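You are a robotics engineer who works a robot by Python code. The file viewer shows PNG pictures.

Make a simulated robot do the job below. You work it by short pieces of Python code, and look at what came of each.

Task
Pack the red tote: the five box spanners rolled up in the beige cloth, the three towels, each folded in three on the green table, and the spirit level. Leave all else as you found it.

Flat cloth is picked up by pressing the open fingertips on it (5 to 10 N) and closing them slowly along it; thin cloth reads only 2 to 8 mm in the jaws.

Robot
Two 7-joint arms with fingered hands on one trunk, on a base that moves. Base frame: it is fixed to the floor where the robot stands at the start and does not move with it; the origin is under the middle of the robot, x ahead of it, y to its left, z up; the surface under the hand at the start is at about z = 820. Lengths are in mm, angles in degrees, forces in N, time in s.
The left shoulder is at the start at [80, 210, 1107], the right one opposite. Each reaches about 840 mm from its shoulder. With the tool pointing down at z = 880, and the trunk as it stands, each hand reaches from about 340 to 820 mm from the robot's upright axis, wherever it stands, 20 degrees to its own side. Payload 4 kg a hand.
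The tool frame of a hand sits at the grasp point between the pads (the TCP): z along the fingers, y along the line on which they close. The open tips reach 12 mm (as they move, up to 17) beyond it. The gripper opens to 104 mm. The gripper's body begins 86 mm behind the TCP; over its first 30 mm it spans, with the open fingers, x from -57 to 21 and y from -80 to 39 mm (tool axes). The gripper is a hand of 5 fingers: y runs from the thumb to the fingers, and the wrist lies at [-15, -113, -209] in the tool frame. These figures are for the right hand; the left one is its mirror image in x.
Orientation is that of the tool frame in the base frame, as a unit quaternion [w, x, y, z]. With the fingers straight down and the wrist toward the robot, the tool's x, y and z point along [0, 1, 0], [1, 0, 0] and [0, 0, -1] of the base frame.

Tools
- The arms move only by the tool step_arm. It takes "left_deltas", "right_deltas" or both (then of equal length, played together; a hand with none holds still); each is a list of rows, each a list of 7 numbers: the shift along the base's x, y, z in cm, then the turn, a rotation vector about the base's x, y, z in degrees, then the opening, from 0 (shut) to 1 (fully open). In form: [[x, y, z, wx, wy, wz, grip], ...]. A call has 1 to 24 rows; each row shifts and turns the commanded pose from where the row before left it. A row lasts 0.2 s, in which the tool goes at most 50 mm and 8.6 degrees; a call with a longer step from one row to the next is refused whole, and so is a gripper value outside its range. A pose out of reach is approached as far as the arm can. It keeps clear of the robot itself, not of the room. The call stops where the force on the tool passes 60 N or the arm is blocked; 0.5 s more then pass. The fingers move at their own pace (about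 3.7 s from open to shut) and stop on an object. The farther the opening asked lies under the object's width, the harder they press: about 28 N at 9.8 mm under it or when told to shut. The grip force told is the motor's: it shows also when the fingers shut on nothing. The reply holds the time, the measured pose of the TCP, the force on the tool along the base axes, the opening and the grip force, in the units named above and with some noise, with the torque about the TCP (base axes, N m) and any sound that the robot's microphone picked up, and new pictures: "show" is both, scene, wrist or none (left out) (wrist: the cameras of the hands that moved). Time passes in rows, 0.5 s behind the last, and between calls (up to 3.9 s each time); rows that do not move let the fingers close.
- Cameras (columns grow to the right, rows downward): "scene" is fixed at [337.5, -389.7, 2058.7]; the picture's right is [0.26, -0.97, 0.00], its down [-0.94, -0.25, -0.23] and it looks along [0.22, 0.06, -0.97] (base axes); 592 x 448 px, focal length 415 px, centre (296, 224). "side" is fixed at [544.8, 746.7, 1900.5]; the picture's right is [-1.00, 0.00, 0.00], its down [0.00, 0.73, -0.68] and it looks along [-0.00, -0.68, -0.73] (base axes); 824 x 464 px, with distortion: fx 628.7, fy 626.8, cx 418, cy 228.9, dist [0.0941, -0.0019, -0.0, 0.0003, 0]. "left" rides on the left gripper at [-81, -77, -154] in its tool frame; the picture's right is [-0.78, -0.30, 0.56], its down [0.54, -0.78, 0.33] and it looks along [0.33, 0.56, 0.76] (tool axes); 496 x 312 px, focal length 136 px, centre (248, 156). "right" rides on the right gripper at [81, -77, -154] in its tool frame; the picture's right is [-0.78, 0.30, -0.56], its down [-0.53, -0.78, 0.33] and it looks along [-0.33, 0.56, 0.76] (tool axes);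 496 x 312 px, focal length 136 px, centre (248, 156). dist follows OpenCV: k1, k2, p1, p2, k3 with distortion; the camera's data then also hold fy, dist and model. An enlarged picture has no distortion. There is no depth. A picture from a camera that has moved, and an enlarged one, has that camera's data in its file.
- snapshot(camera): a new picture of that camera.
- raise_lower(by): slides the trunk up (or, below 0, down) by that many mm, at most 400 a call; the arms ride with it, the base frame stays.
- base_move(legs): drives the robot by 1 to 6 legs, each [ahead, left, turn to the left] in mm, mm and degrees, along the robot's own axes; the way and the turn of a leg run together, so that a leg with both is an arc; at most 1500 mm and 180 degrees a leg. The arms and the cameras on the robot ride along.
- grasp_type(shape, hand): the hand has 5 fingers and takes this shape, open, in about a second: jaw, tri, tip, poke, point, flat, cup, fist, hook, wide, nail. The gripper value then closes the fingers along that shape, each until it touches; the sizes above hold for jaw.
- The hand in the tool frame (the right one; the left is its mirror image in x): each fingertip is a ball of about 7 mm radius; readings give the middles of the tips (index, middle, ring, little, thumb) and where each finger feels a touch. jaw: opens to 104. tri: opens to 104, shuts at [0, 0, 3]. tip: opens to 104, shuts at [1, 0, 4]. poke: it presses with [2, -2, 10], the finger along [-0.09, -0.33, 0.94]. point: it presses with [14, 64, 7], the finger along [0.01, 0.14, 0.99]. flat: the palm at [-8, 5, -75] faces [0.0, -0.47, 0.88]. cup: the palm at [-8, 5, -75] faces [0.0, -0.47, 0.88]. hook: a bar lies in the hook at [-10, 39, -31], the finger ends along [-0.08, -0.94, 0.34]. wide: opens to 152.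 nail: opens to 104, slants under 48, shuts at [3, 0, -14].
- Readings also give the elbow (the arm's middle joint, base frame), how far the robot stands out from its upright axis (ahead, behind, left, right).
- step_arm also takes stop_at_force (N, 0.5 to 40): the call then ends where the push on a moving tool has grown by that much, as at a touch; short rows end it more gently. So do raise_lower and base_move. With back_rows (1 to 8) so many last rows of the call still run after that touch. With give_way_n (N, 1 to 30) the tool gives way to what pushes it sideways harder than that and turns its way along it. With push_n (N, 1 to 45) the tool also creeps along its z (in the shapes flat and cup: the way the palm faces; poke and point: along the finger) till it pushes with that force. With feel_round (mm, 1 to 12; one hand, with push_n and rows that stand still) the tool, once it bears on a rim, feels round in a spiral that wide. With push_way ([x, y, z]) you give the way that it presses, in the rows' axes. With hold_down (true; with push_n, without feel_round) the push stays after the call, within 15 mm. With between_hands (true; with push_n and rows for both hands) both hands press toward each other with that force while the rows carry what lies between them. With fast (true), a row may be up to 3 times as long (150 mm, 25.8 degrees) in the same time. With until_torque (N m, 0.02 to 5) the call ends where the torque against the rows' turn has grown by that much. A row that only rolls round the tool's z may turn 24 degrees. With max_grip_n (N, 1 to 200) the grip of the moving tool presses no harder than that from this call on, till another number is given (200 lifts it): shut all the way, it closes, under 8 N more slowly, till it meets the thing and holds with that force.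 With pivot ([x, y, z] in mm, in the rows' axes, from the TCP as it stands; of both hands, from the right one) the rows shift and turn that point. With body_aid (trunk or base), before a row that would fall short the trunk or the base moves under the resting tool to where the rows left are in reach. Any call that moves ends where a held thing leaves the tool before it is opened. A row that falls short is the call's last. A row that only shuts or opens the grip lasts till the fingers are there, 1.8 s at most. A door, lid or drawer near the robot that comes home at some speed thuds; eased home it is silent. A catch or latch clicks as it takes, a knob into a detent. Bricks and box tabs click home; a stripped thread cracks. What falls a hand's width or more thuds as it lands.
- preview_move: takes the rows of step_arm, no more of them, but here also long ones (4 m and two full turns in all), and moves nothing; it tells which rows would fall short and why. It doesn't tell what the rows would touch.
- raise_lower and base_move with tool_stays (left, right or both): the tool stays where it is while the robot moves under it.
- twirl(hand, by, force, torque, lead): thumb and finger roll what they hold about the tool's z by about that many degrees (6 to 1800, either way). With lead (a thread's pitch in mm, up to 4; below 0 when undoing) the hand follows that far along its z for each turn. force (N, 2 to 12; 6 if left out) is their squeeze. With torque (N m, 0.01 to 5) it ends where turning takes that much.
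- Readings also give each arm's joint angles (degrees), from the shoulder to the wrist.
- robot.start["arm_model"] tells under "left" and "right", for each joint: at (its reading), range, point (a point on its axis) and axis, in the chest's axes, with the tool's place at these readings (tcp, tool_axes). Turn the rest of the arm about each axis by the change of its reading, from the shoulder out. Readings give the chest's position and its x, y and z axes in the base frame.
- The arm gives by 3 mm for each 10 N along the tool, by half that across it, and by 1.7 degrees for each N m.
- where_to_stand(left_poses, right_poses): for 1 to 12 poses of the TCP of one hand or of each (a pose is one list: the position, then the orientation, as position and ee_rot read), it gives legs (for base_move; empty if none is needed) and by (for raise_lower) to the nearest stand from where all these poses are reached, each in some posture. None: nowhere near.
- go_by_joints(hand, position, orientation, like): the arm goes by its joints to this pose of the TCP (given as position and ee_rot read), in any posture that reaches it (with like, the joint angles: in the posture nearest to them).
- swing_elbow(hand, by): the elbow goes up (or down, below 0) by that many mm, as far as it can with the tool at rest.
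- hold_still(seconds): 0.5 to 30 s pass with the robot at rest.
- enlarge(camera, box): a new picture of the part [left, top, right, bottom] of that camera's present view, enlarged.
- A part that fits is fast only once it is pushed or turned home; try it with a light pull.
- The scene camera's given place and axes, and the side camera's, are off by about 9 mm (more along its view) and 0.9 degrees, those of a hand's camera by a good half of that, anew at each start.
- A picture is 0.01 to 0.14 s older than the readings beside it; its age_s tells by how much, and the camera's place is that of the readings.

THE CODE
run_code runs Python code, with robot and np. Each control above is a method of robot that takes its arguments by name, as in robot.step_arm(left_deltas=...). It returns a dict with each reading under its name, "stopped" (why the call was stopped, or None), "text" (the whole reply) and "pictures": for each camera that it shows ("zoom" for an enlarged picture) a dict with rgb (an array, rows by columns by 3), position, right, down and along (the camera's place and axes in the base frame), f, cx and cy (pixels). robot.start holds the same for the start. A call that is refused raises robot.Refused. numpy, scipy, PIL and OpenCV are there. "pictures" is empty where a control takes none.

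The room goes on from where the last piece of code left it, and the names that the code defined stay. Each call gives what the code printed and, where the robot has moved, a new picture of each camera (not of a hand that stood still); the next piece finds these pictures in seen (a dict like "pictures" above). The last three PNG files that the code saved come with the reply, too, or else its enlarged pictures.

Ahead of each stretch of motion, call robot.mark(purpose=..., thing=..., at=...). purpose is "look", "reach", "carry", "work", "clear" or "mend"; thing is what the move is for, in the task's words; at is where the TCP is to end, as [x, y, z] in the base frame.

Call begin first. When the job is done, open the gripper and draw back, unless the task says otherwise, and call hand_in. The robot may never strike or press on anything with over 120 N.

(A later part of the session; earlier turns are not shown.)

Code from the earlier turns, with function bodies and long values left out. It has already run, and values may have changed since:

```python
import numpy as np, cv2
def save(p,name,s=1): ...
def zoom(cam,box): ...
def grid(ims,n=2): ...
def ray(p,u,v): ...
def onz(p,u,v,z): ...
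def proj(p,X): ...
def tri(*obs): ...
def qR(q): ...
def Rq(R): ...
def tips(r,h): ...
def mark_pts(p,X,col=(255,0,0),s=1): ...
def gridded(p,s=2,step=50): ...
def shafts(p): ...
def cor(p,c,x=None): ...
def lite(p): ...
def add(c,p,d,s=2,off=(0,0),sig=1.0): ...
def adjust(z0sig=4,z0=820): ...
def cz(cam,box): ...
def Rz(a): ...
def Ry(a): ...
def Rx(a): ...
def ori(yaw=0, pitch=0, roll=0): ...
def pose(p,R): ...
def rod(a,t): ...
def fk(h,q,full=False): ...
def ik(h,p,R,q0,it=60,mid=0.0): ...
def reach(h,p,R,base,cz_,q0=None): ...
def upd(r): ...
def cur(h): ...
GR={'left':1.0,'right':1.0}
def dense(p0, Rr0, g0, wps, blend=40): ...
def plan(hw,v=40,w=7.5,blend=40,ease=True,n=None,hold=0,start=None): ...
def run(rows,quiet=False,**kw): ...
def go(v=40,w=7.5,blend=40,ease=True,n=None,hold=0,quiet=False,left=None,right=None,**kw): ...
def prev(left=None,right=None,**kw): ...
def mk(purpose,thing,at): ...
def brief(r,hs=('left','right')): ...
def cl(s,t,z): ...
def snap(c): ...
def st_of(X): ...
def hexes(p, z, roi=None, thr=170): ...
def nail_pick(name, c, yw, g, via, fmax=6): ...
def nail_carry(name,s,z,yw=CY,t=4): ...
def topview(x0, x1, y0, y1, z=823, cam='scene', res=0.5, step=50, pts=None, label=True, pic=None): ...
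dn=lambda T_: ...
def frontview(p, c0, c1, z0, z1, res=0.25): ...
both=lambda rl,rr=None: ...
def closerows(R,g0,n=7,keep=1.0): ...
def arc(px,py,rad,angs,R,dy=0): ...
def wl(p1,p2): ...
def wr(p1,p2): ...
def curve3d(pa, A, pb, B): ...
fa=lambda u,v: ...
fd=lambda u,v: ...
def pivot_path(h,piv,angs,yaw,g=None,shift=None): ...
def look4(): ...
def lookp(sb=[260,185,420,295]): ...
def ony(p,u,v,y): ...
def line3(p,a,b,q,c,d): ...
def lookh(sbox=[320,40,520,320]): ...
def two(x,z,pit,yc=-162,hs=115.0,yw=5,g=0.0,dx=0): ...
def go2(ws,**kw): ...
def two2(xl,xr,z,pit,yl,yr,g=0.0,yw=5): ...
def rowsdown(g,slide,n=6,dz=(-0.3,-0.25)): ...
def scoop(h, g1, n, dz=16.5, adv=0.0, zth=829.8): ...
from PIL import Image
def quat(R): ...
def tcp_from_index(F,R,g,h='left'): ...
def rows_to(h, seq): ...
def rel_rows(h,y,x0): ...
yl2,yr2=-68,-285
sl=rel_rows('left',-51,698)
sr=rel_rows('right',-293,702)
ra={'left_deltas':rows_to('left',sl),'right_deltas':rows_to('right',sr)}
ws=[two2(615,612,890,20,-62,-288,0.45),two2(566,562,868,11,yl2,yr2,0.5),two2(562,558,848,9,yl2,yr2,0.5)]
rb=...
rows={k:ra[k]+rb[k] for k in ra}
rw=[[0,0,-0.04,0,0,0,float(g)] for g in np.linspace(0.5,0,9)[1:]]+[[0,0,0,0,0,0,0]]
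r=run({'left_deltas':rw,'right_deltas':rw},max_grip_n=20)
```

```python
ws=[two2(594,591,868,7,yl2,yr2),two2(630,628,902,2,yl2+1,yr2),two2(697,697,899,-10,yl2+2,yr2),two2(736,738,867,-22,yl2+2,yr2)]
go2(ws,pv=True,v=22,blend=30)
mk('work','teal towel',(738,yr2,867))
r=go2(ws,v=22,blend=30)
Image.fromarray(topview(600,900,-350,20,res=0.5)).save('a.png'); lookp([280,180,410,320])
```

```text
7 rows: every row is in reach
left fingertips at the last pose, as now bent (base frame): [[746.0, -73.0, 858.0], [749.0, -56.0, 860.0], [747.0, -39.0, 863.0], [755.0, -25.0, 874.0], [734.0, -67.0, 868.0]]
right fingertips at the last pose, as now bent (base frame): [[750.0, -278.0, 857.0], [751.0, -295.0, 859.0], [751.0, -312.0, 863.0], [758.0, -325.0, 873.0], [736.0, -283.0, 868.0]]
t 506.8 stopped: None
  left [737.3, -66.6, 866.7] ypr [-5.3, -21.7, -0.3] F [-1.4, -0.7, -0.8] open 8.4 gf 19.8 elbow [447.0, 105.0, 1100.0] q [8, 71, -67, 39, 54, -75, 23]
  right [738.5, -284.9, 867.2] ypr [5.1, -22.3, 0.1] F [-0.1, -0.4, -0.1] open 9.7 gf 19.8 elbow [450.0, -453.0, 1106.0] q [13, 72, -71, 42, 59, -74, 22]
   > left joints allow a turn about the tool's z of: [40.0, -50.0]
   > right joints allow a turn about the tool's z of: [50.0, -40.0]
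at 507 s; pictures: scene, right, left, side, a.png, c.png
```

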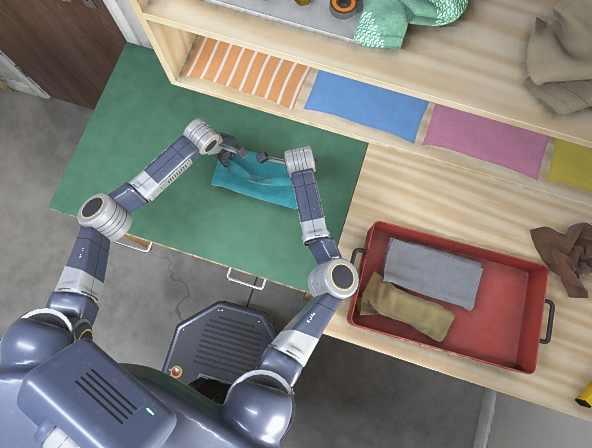

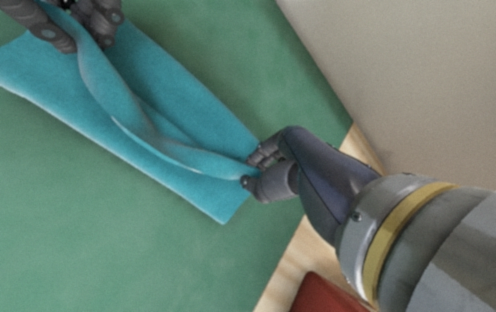

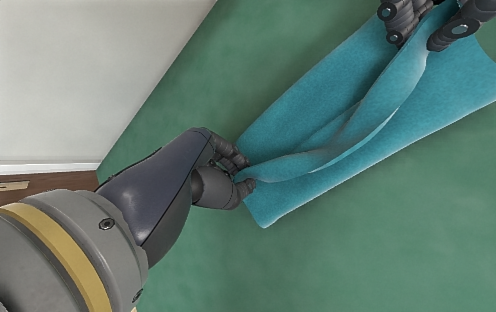

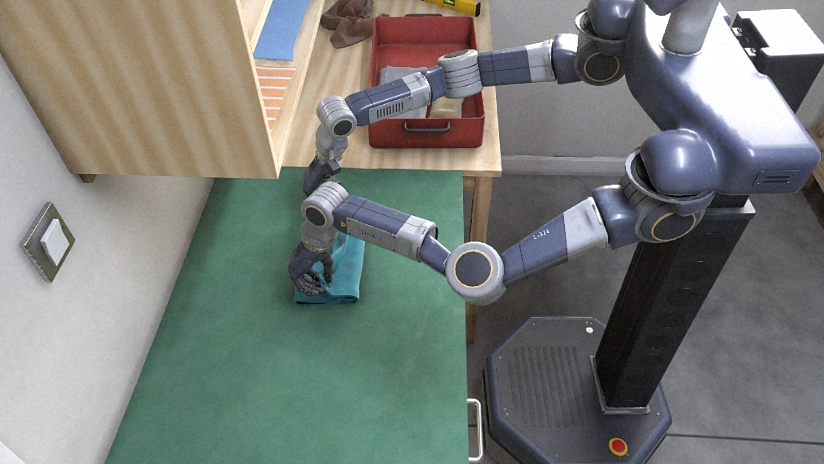

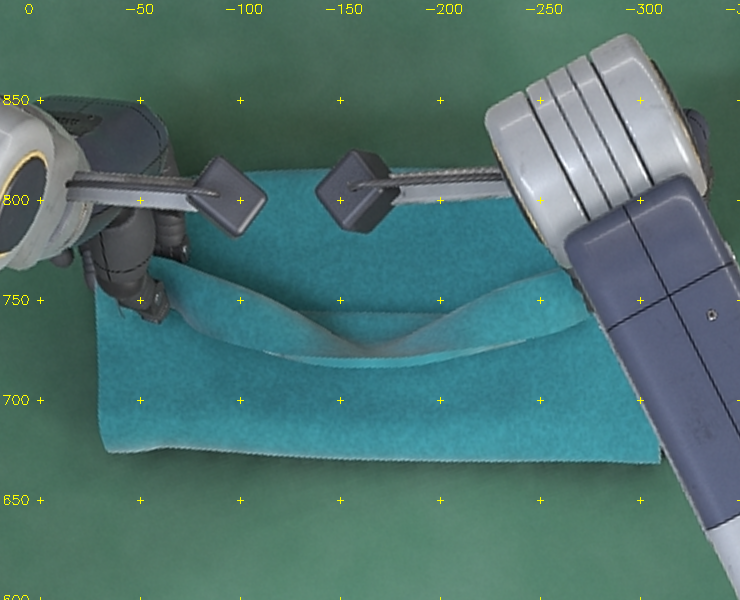

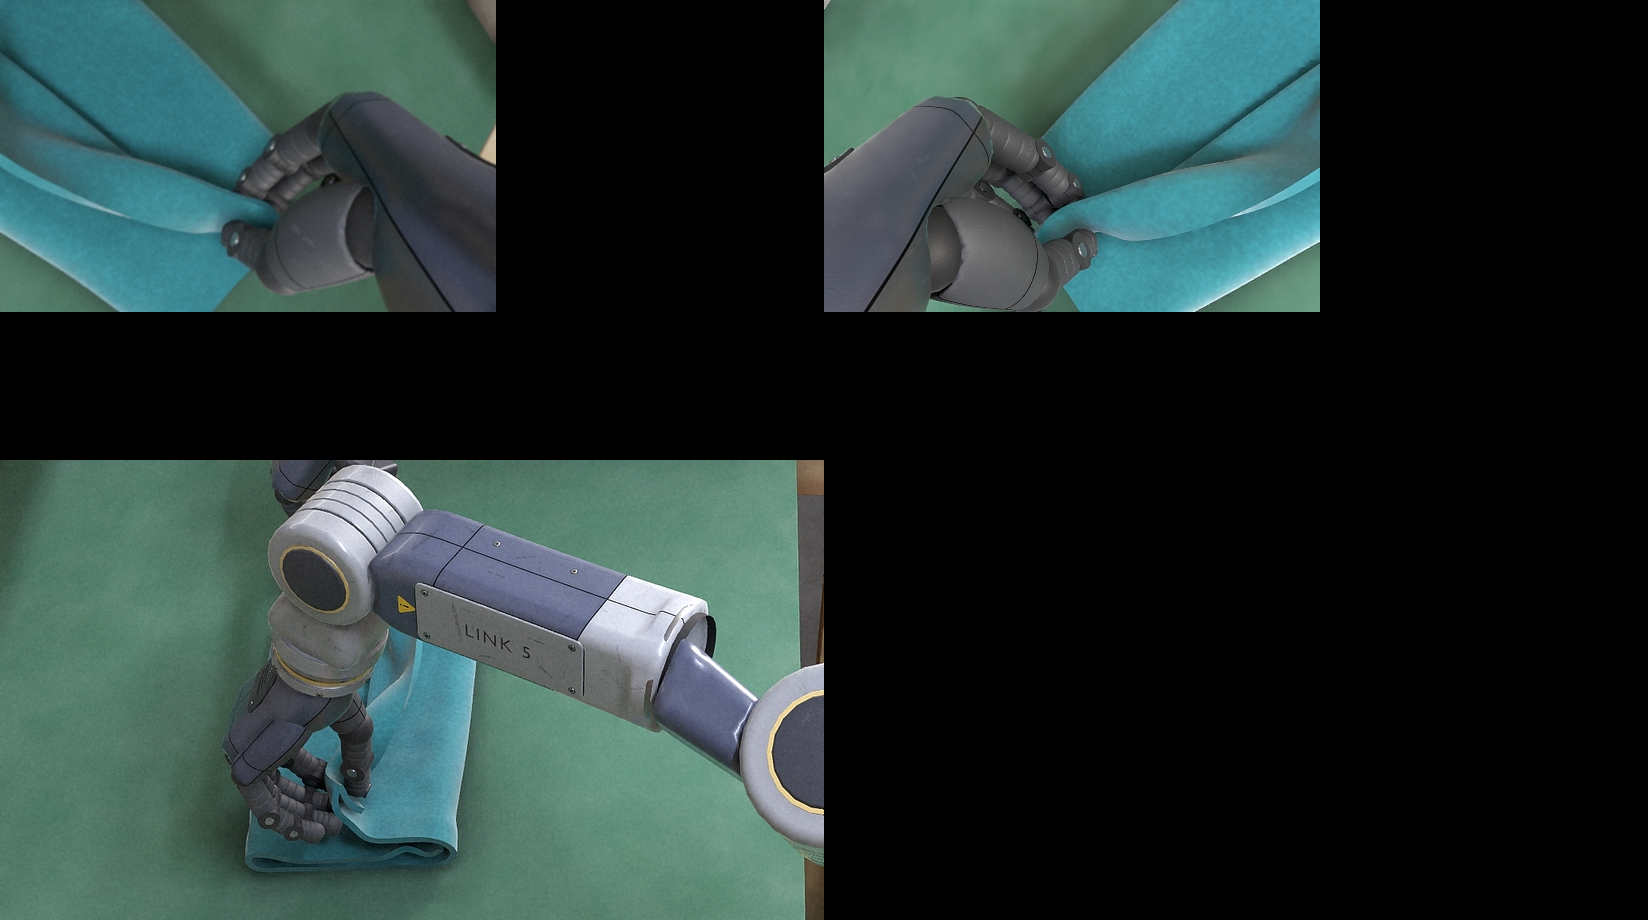

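```python
def thumb_seq(h,spec):
    p,R=cur(h); T0=p+R@[0,-11,2]; sg=-5 if h=='left' else 5; out=[]
    for dx,dz,pit,g in spec:
        Rn=ori(sg,pit,0); out.append((T0+np.array([dx,0,dz])-Rn@[0,-(max(g,0.08)*52+7.5),2.5],Rn,g))
    return out
spec=[(0,0,-21,.10),(1,0,-18,.16),(2,0,-14,.22),(4,0,-10,.28),(7,0,-5,.34),(11,0,0,.40),(15,1,5,.45),(18,3,10,.48),(19,8,14,.48)]
sl=thumb_seq('left',spec); sr=thumb_seq('right',spec); print(sl[-1][0],sr[-1][0])
mk('clear','teal towel',sr[-1][0])
r=run({'left_deltas':rows_to('left',sl),'right_deltas':rows_to('right',sr)})
Image.fromarray(topview(600,900,-350,20,res=0.5)).save('a.png'); lookp([280,180,410,320])
```

```text
[776.15860538 -68.29811975 887.18710443] [ 777.38018319 -283.18448451  887.79858566]
t 509.4 stopped: None
  left [776.0, -68.0, 887.5] ypr [-4.7, 14.1, 0.0] F [0.7, -1.0, -1.7] open 48.1 gf 0.2 elbow [397.0, 168.0, 1047.0] q [24, 59, -75, 69, 21, -52, 48]
  right [777.2, -282.6, 887.1] ypr [5.1, 14.3, 0.0] F [0.0, 0.2, -0.4] open 48.6 gf 0.1 elbow [395.0, -518.0, 1056.0] q [30, 61, -80, 72, 23, -50, 49]
   > left joints allow a turn about the tool's z of: [90.0, -90.0]
   > right joints allow a turn about the tool's z of: [100.0, -30.0]
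at 509 s; pictures: scene, right, left, side, a.png, c.png
```

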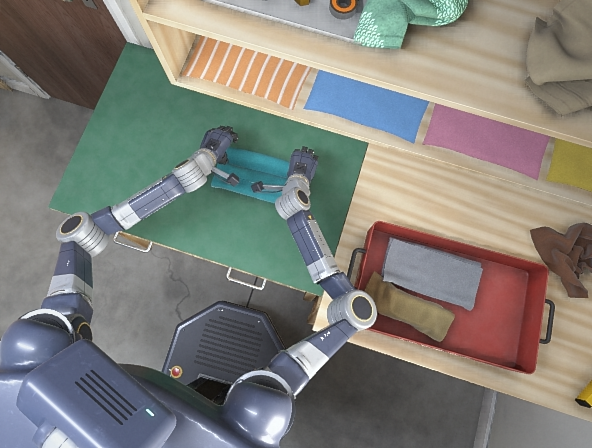

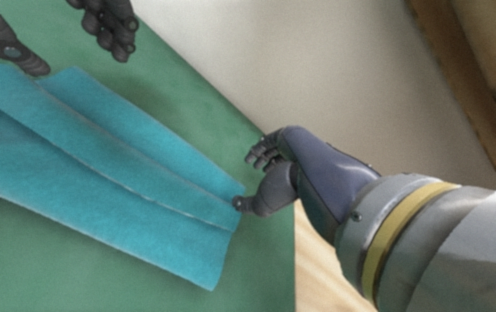

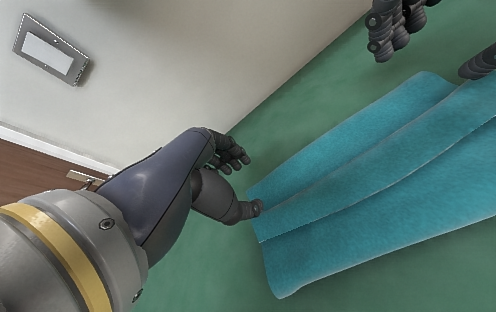

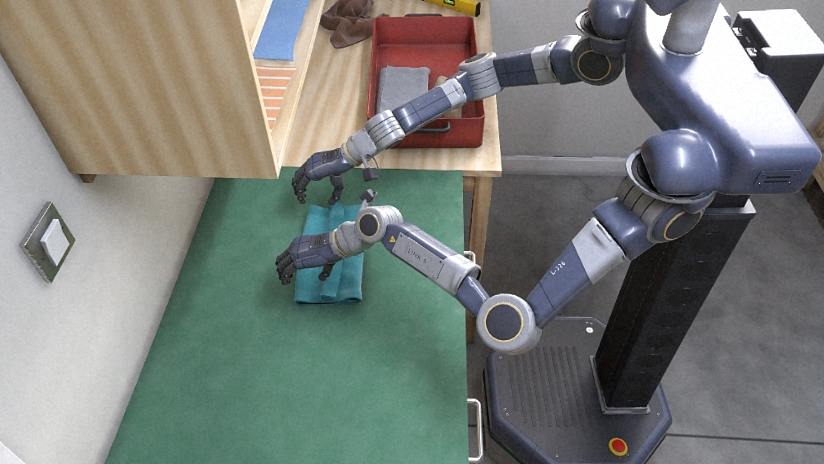

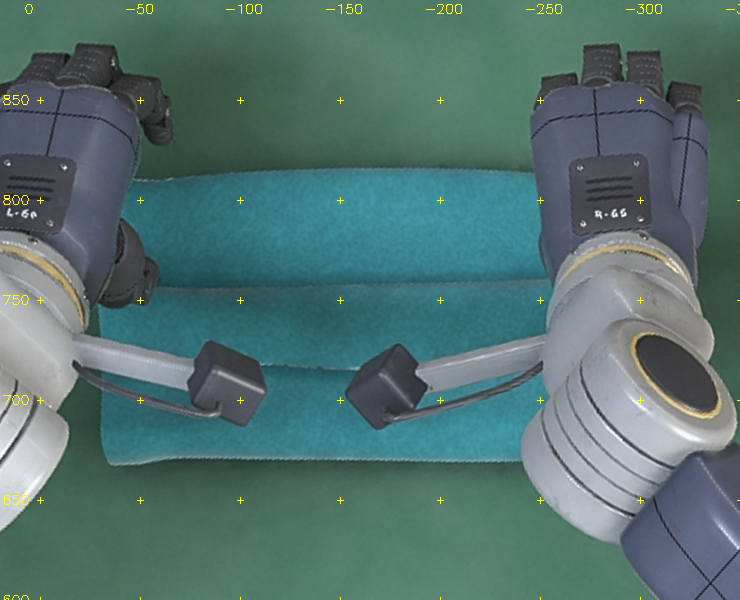

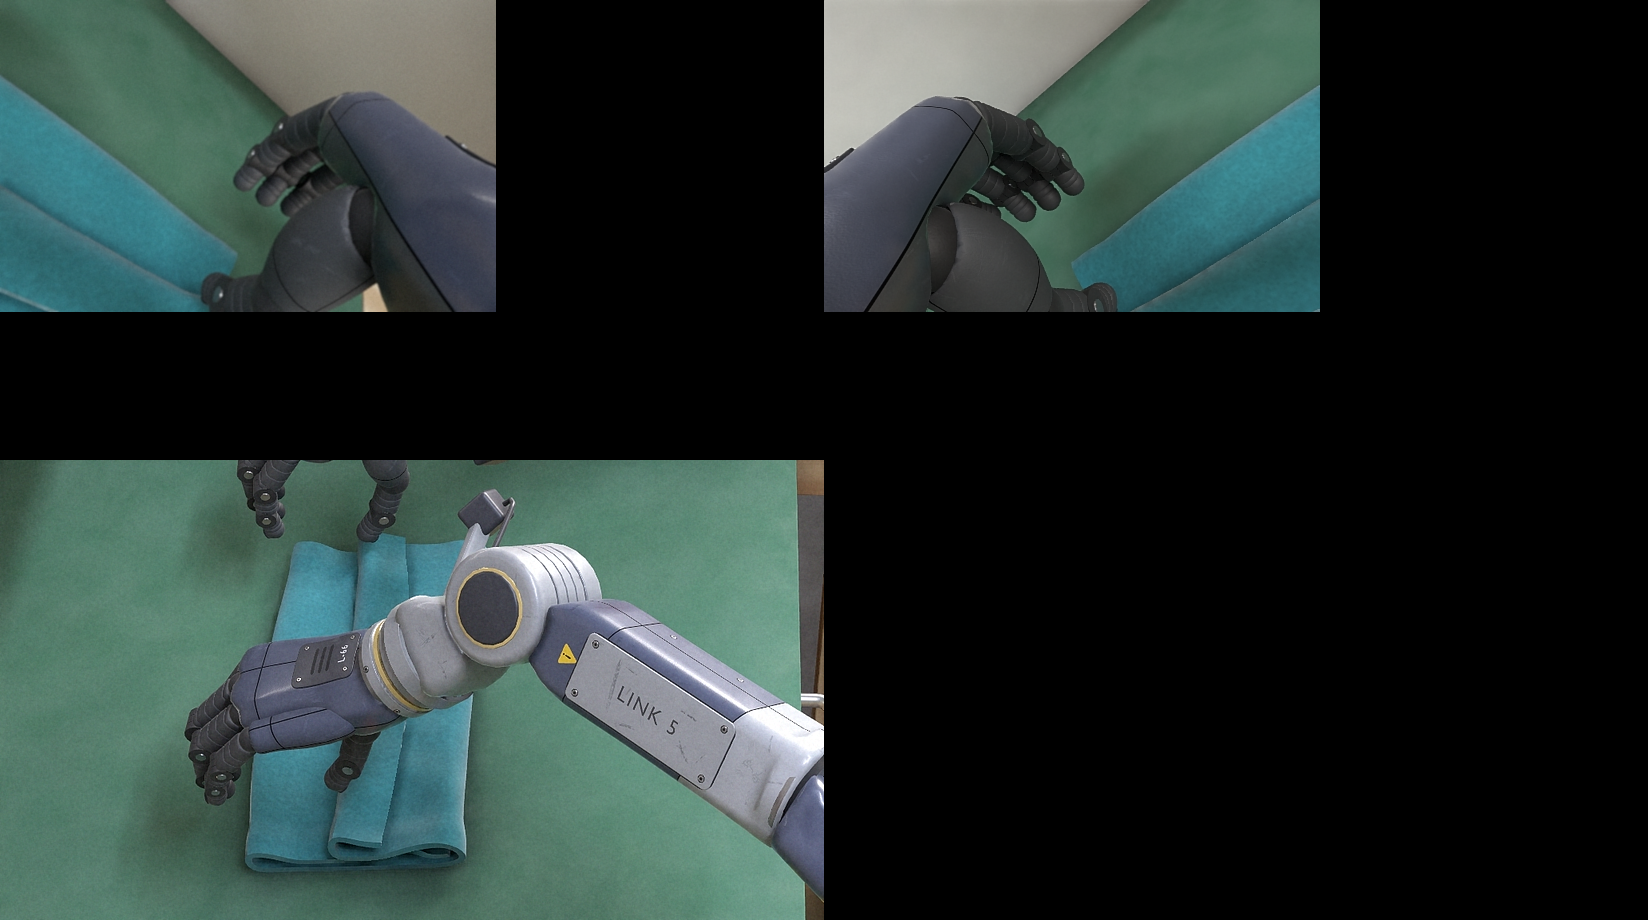

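```python
A1=cz('side',[288,280,370,312]); Image.fromarray(gridded(A1,2)).save('a.png')
A2=cz('right',[120,150,260,300]); A3=cz('left',[230,150,380,305]); Image.fromarray(grid([gridded(A2,2),gridded(A3,2)],1)).save('b.png')
```

```text
at 509 s; pictures: a.png, b.png
```

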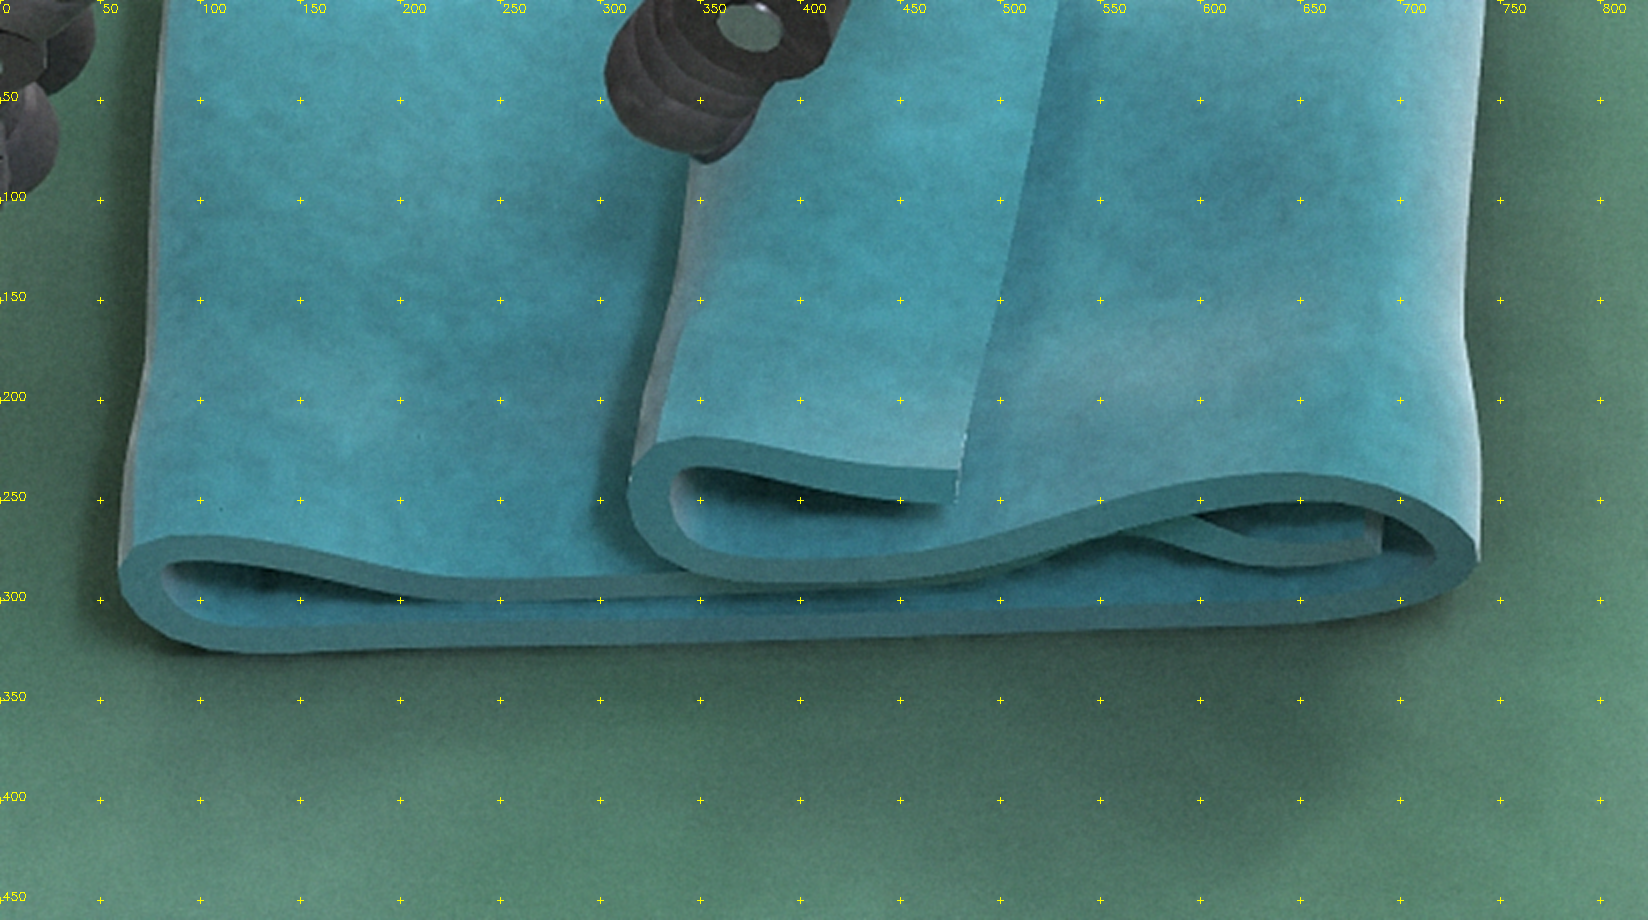

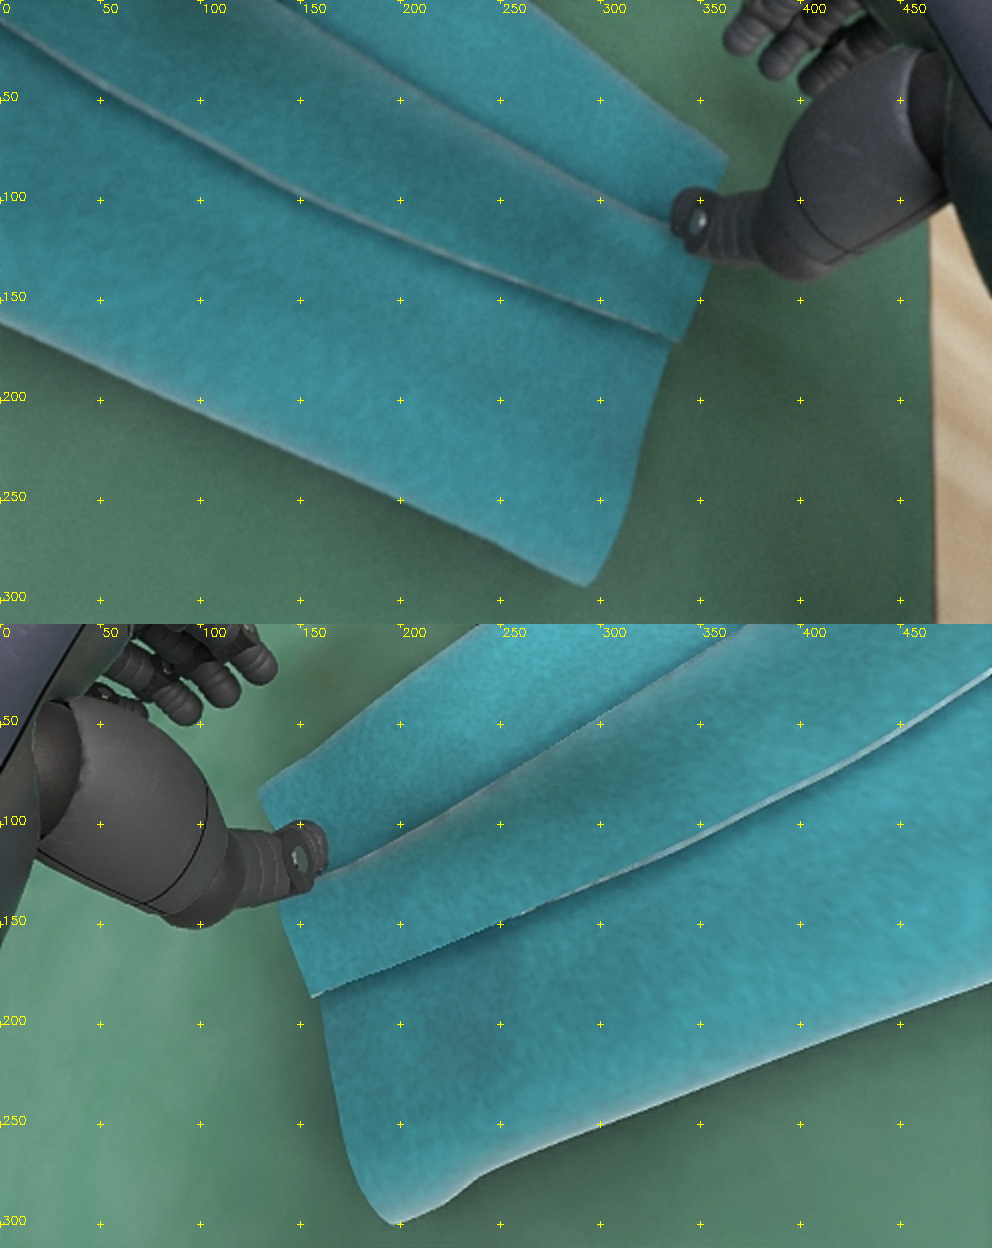

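```python
print('hem corner',tri((A1,480,236),(A3,156,186)))
for nm,u,v in (('hem top',480,235),('hem bot',478,251),('under hem',478,273),('fold top',345,218),('fold nose',314,245),('bottom',400,322),('near nose',740,280),('near top',640,236),('far nose',59,290),('far top',95,267),('mid',250,288),('inner hem',690,270)):
    print(nm,ony(A1,u,v,-36).round(1))
HR=snap('right');HL=snap('left');S=snap('scene')
print(onz(A2,338,171,848),onz(A2,250,137,845),onz(A2,150,98,845),onz(A3,250,147,845),onz(A3,350,105,845))
print(onz(A2,292,292,832),onz(A2,200,249,830),onz(A3,195,299,832),onz(A3,300,250,830))
```

```text
hem corner (array([718. , -37.4, 846.1]), [0.2, 0.2])
hem top [717.4 -36.  848.2]
hem bot [718.4 -36.  842.7]
under hem [719.1 -36.  835.1]
fold top [744.5 -36.  854.1]
fold nose [751.9 -36.  844.8]
bottom [737.1 -36.  817.8]
near nose [665.2 -36.  832.6]
near top [684.7 -36.  847.9]
far nose [806.5 -36.  829.2]
far top [797.9 -36.  837.2]
mid [766.9 -36.  829.9]
inner hem [675.3 -36.  836.1]
[ 722.22570133 -306.93512153  848.        ] [ 715.69095533 -248.8060396   845.        ] [ 708.99417604 -196.38419752  845.        ] [ 713.93689881 -101.66704512  845.        ] [ 710.28290407 -155.36761728  845.        ]
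[ 666.78470579 -309.44223658  832.        ] [ 668.6079346  -257.34010276  830.        ] [666.98114791 -35.01186603 832.        ] [670.38317525 -96.20893351 830.        ]
at 509 s; pictures: none, as the robot has not moved
```

```python
def th_pose(h,x,y,z,pit,g):
    Rn=ori(-5 if h=='left' else 5,pit,0); return (np.array([x,y,z],float)-Rn@[0,-(g*52+7.5),3],Rn,g)
path=[(732,876),(712,868),(702,854),(703,844.5),(713,843),(727,843),(742,843.5),(757,844),(771,844.5),(783,845),(791,852),(790,866)]
sl=[th_pose('left',x,-70,z,17,0.48) for x,z in path]; sr=[th_pose('right',x+2,-281,z,17,0.48) for x,z in path]
mk('mend','teal towel',sr[-1][0])
r=run({'left_deltas':rows_to('left',sl),'right_deltas':rows_to('right',sr)})
Image.fromarray(topview(600,900,-350,20,res=0.5)).save('a.png'); lookp([280,180,410,320])
```

```text
t 512.2 stopped: None
  left [819.7, -72.5, 878.7] ypr [-4.9, 16.7, 0.2] F [0.8, 0.6, 0.7] open 48.4 gf 0.1 elbow [415.0, 145.0, 1058.0] q [17, 62, -74, 56, 21, -43, 48]
  right [822.5, -279.2, 879.4] ypr [5.0, 16.9, -0.0] F [0.8, 0.5, -1.2] open 49.0 gf 0.1 elbow [416.0, -493.9, 1066.0] q [23, 63, -79, 58, 24, -41, 48]
   > left joints allow a turn about the tool's z of: [20.0, -70.0]
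   > right joints allow a turn about the tool's z of: [80.0, -20.0]
at 512 s; pictures: scene, right, left, side, a.png, c.png
```

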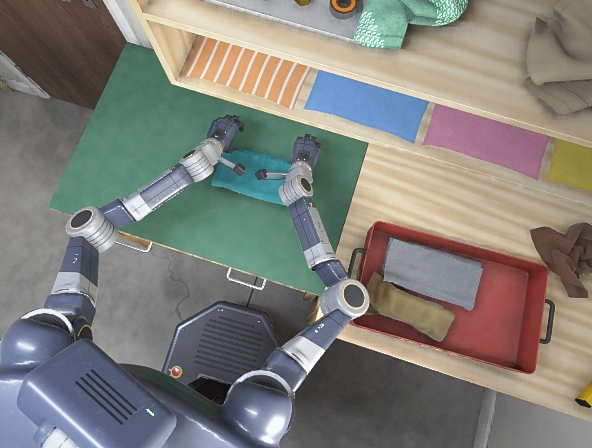

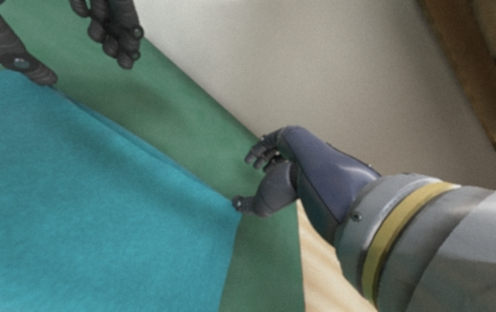

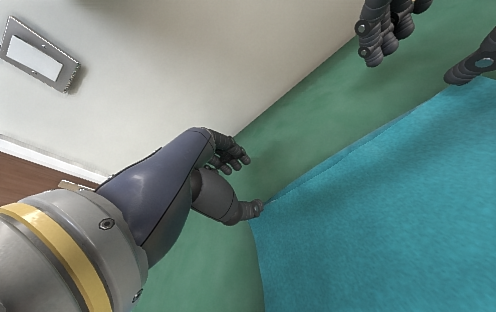

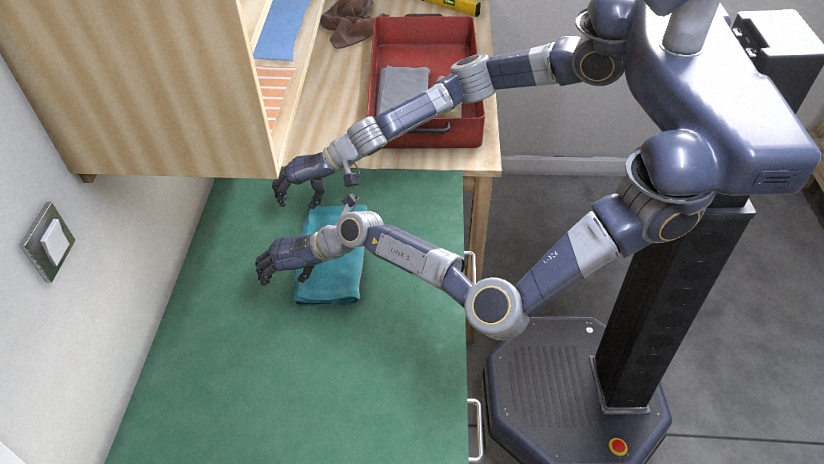

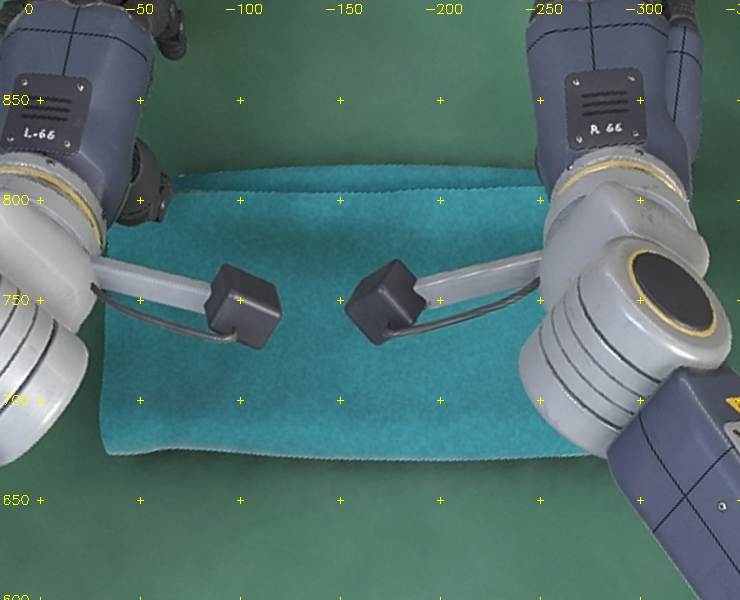

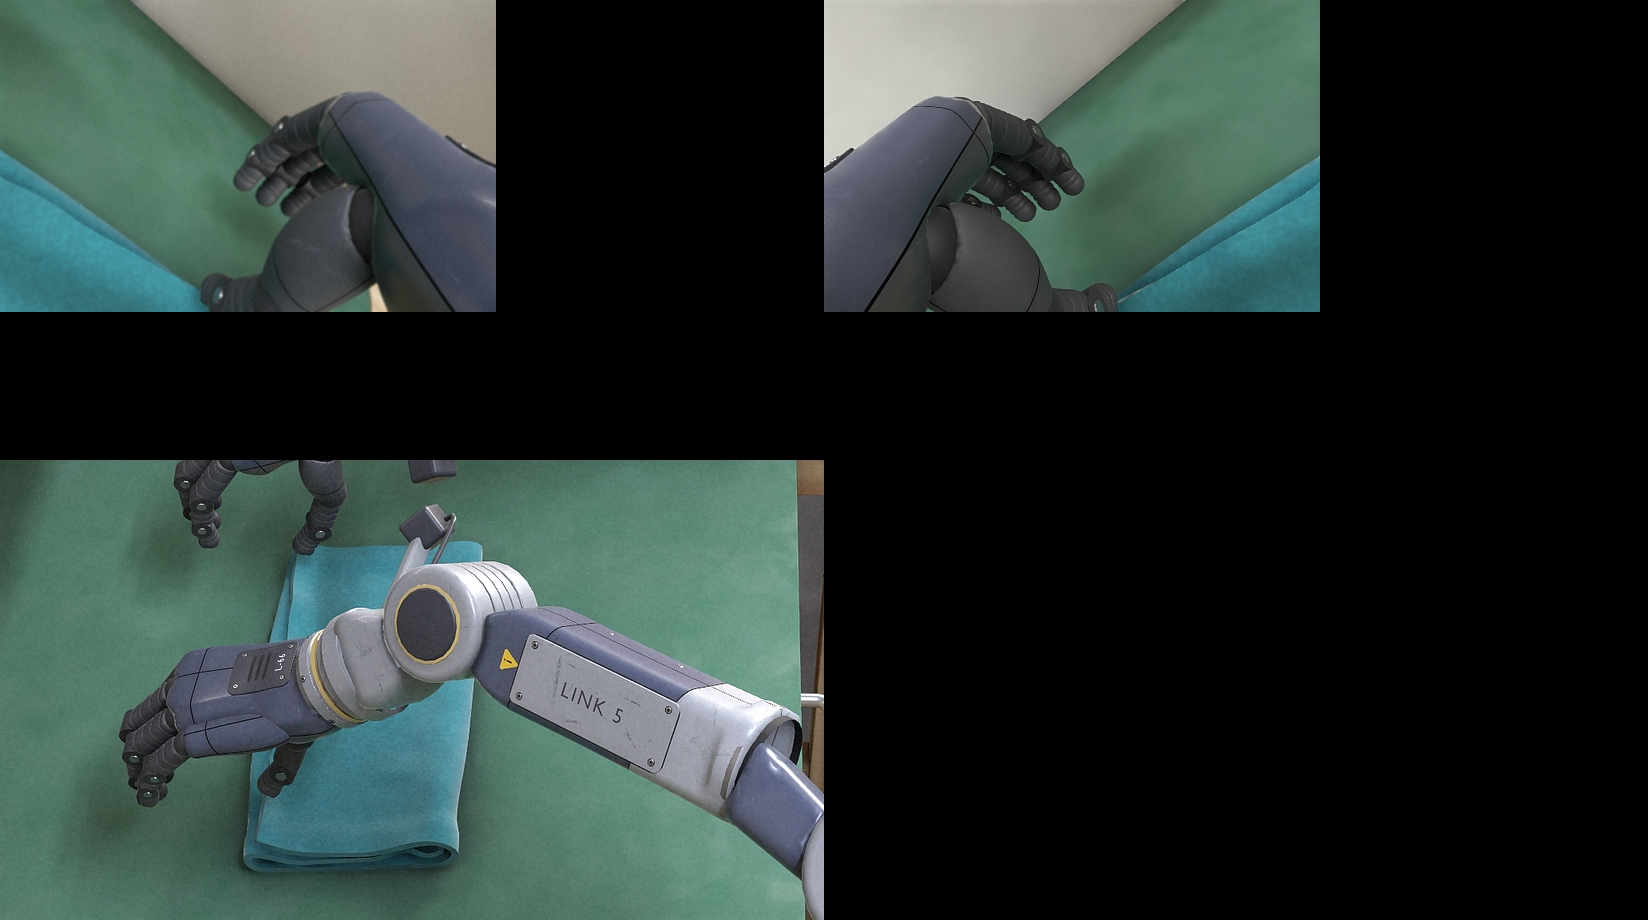

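```python
yl3,yr3=-71,-278
ws=[two2(760,759,884,17,yl3,yr3,0.47),two2(696,693,872,17,yl3,yr3,0.45),two2(689,686,841.5,17,yl3,yr3,0.45)]
mk('reach','teal towel',(686,yr3,841))
r=go2(ws,v=26,blend=22,hold=1); print(tips(r,'left').round(),tips(r,'right').round())
lookp([280,180,410,320])
```

```text
t 514.4 stopped: None
  left [688.4, -70.8, 841.7] ypr [-5.0, 16.8, 0.1] F [1.9, -2.8, 1.1] open 46.6 gf 0.1 elbow [327.0, 189.0, 991.0] q [37, 45, -86, 87, 2, -54, 57]
  right [685.2, -277.9, 842.0] ypr [4.9, 16.8, 0.0] F [0.4, 0.5, 1.7] open 47.0 gf 0.0 elbow [322.0, -537.0, 998.0] q [44, 46, -90, 90, 3, -53, 57]
   > left_touch: [-, -, -, -, [-3.5, -35.0, 11.8]]
   > right_touch: [-, -, -, -, [4.4, -33.4, 12.3]]
   > left joints allow a turn about the tool's z of: [40.0, -150.0]
   > right joints allow a turn about the tool's z of: [160.0, -60.0]
[[718. -79. 847.]
 [721. -63. 847.]
 [721. -46. 849.]
 [720. -32. 862.]
 [659. -68. 830.]] [[ 716. -269.  846.]
 [ 716. -286.  847.]
 [ 717. -303.  851.]
 [ 717. -317.  863.]
 [ 657. -281.  830.]]
at 514 s; pictures: scene, right, left, side, c.png
```

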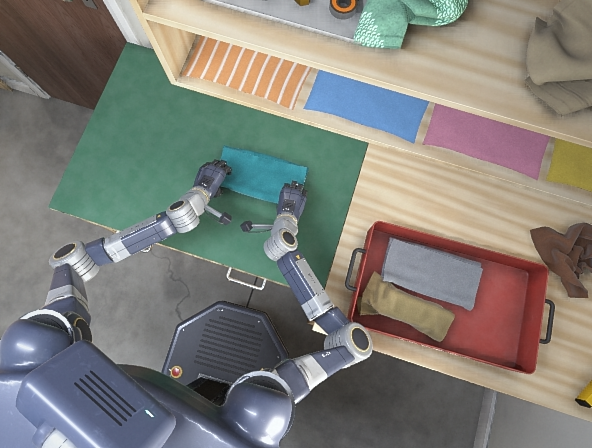

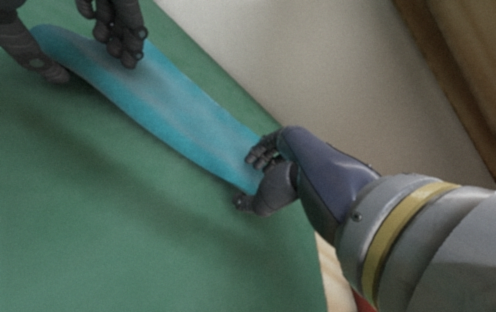

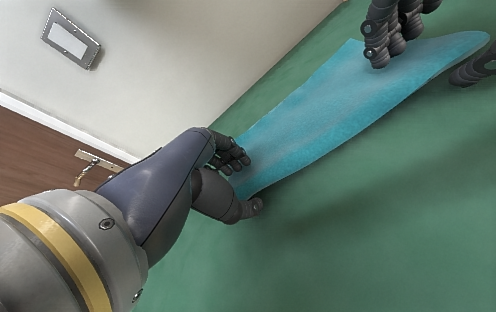

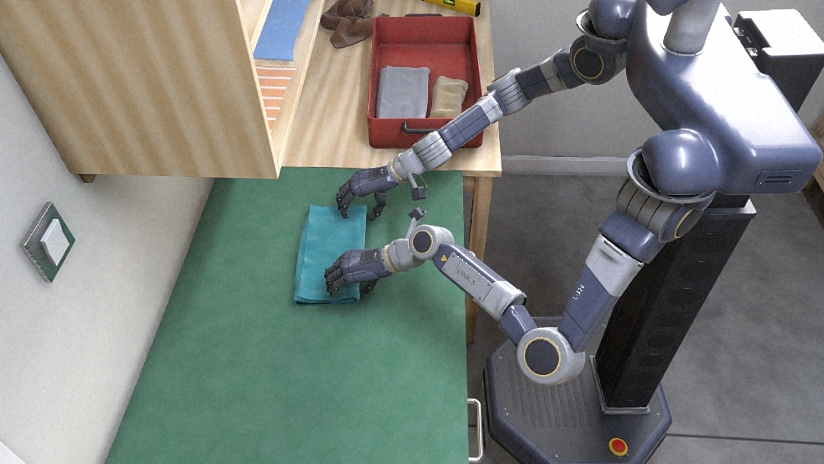

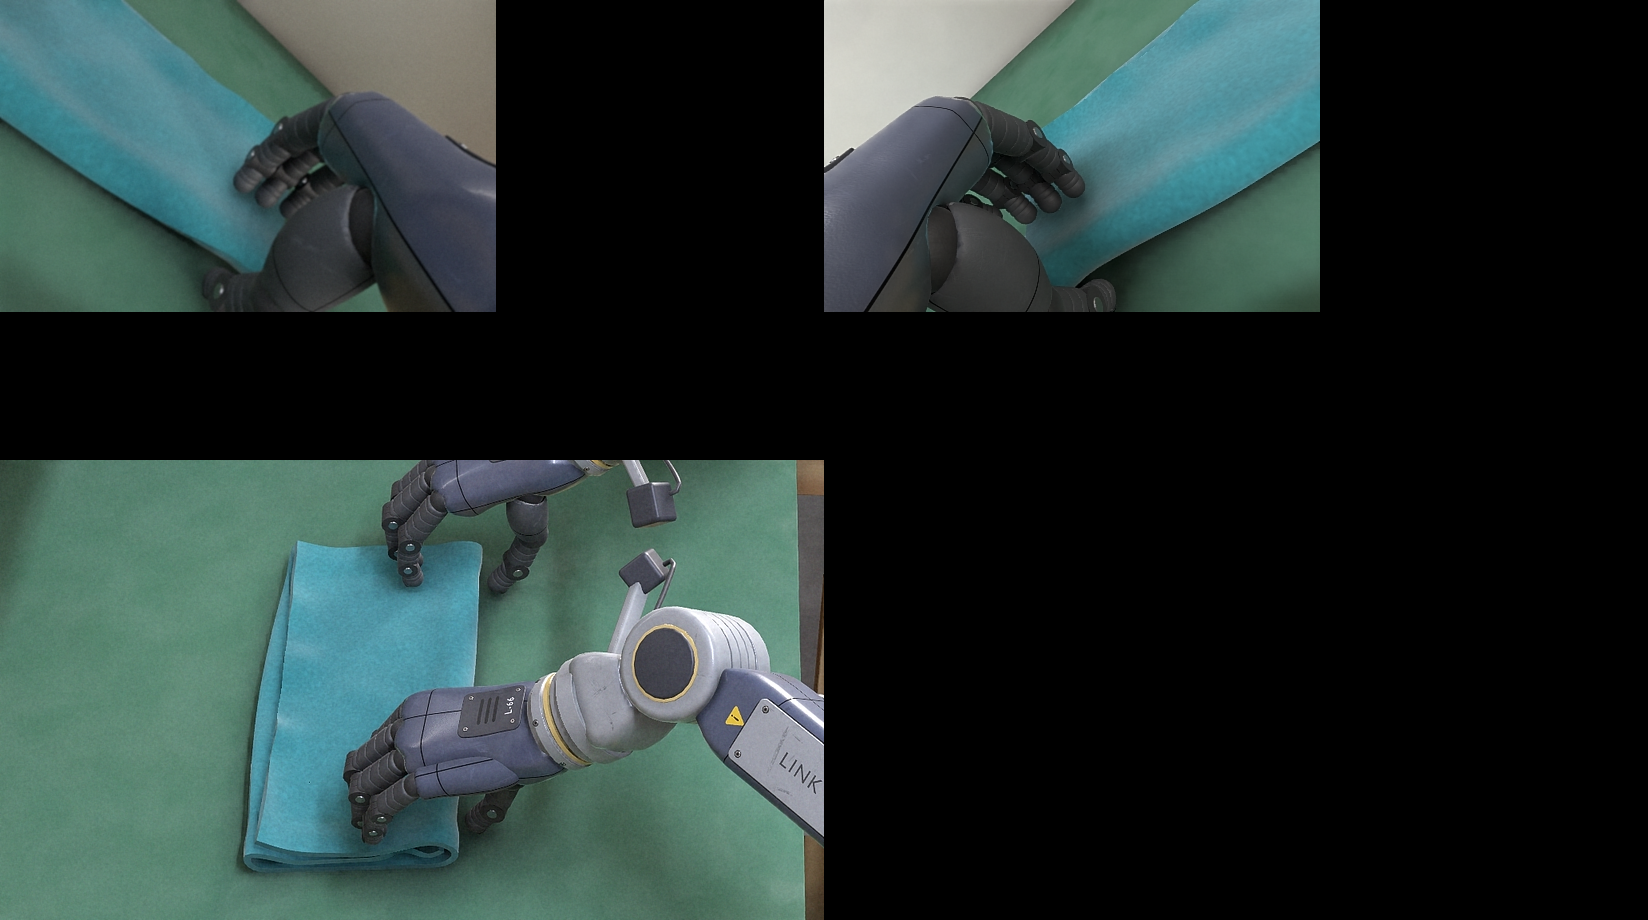

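```python
mk('reach','teal towel',(702,yr3,840))
r=run({'left_deltas':scoop('left',0.2,7),'right_deltas':scoop('right',0.2,7)},max_grip_n=20); print(tips(r,'left').round(),tips(r,'right').round())
lookp([280,180,410,320])
```

```text
t 516.3 stopped: None
  left [702.4, -72.2, 840.1] ypr [-5.2, 29.1, 0.3] F [-0.6, 1.4, 1.3] open 20.5 gf 3.3 elbow [294.0, 178.0, 964.0] q [40, 37, -87, 85, -20, -44, 66]
  right [698.7, -276.6, 839.9] ypr [5.1, 28.9, -0.2] F [-0.8, -0.8, 0.5] open 18.8 gf 2.4 elbow [288.0, -523.0, 968.0] q [48, 38, -92, 88, -19, -43, 66]
   > left joints allow a turn about the tool's z of: [340.0, -150.0]
   > right joints allow a turn about the tool's z of: [160.0, -330.0]
[[716. -79. 844.]
 [719. -63. 846.]
 [716. -47. 846.]
 [714. -31. 859.]
 [694. -73. 834.]] [[ 713. -269.  845.]
 [ 716. -286.  845.]
 [ 712. -303.  846.]
 [ 709. -318.  858.]
 [ 690. -276.  834.]]
at 517 s; pictures: scene, right, left, side, c.png
```

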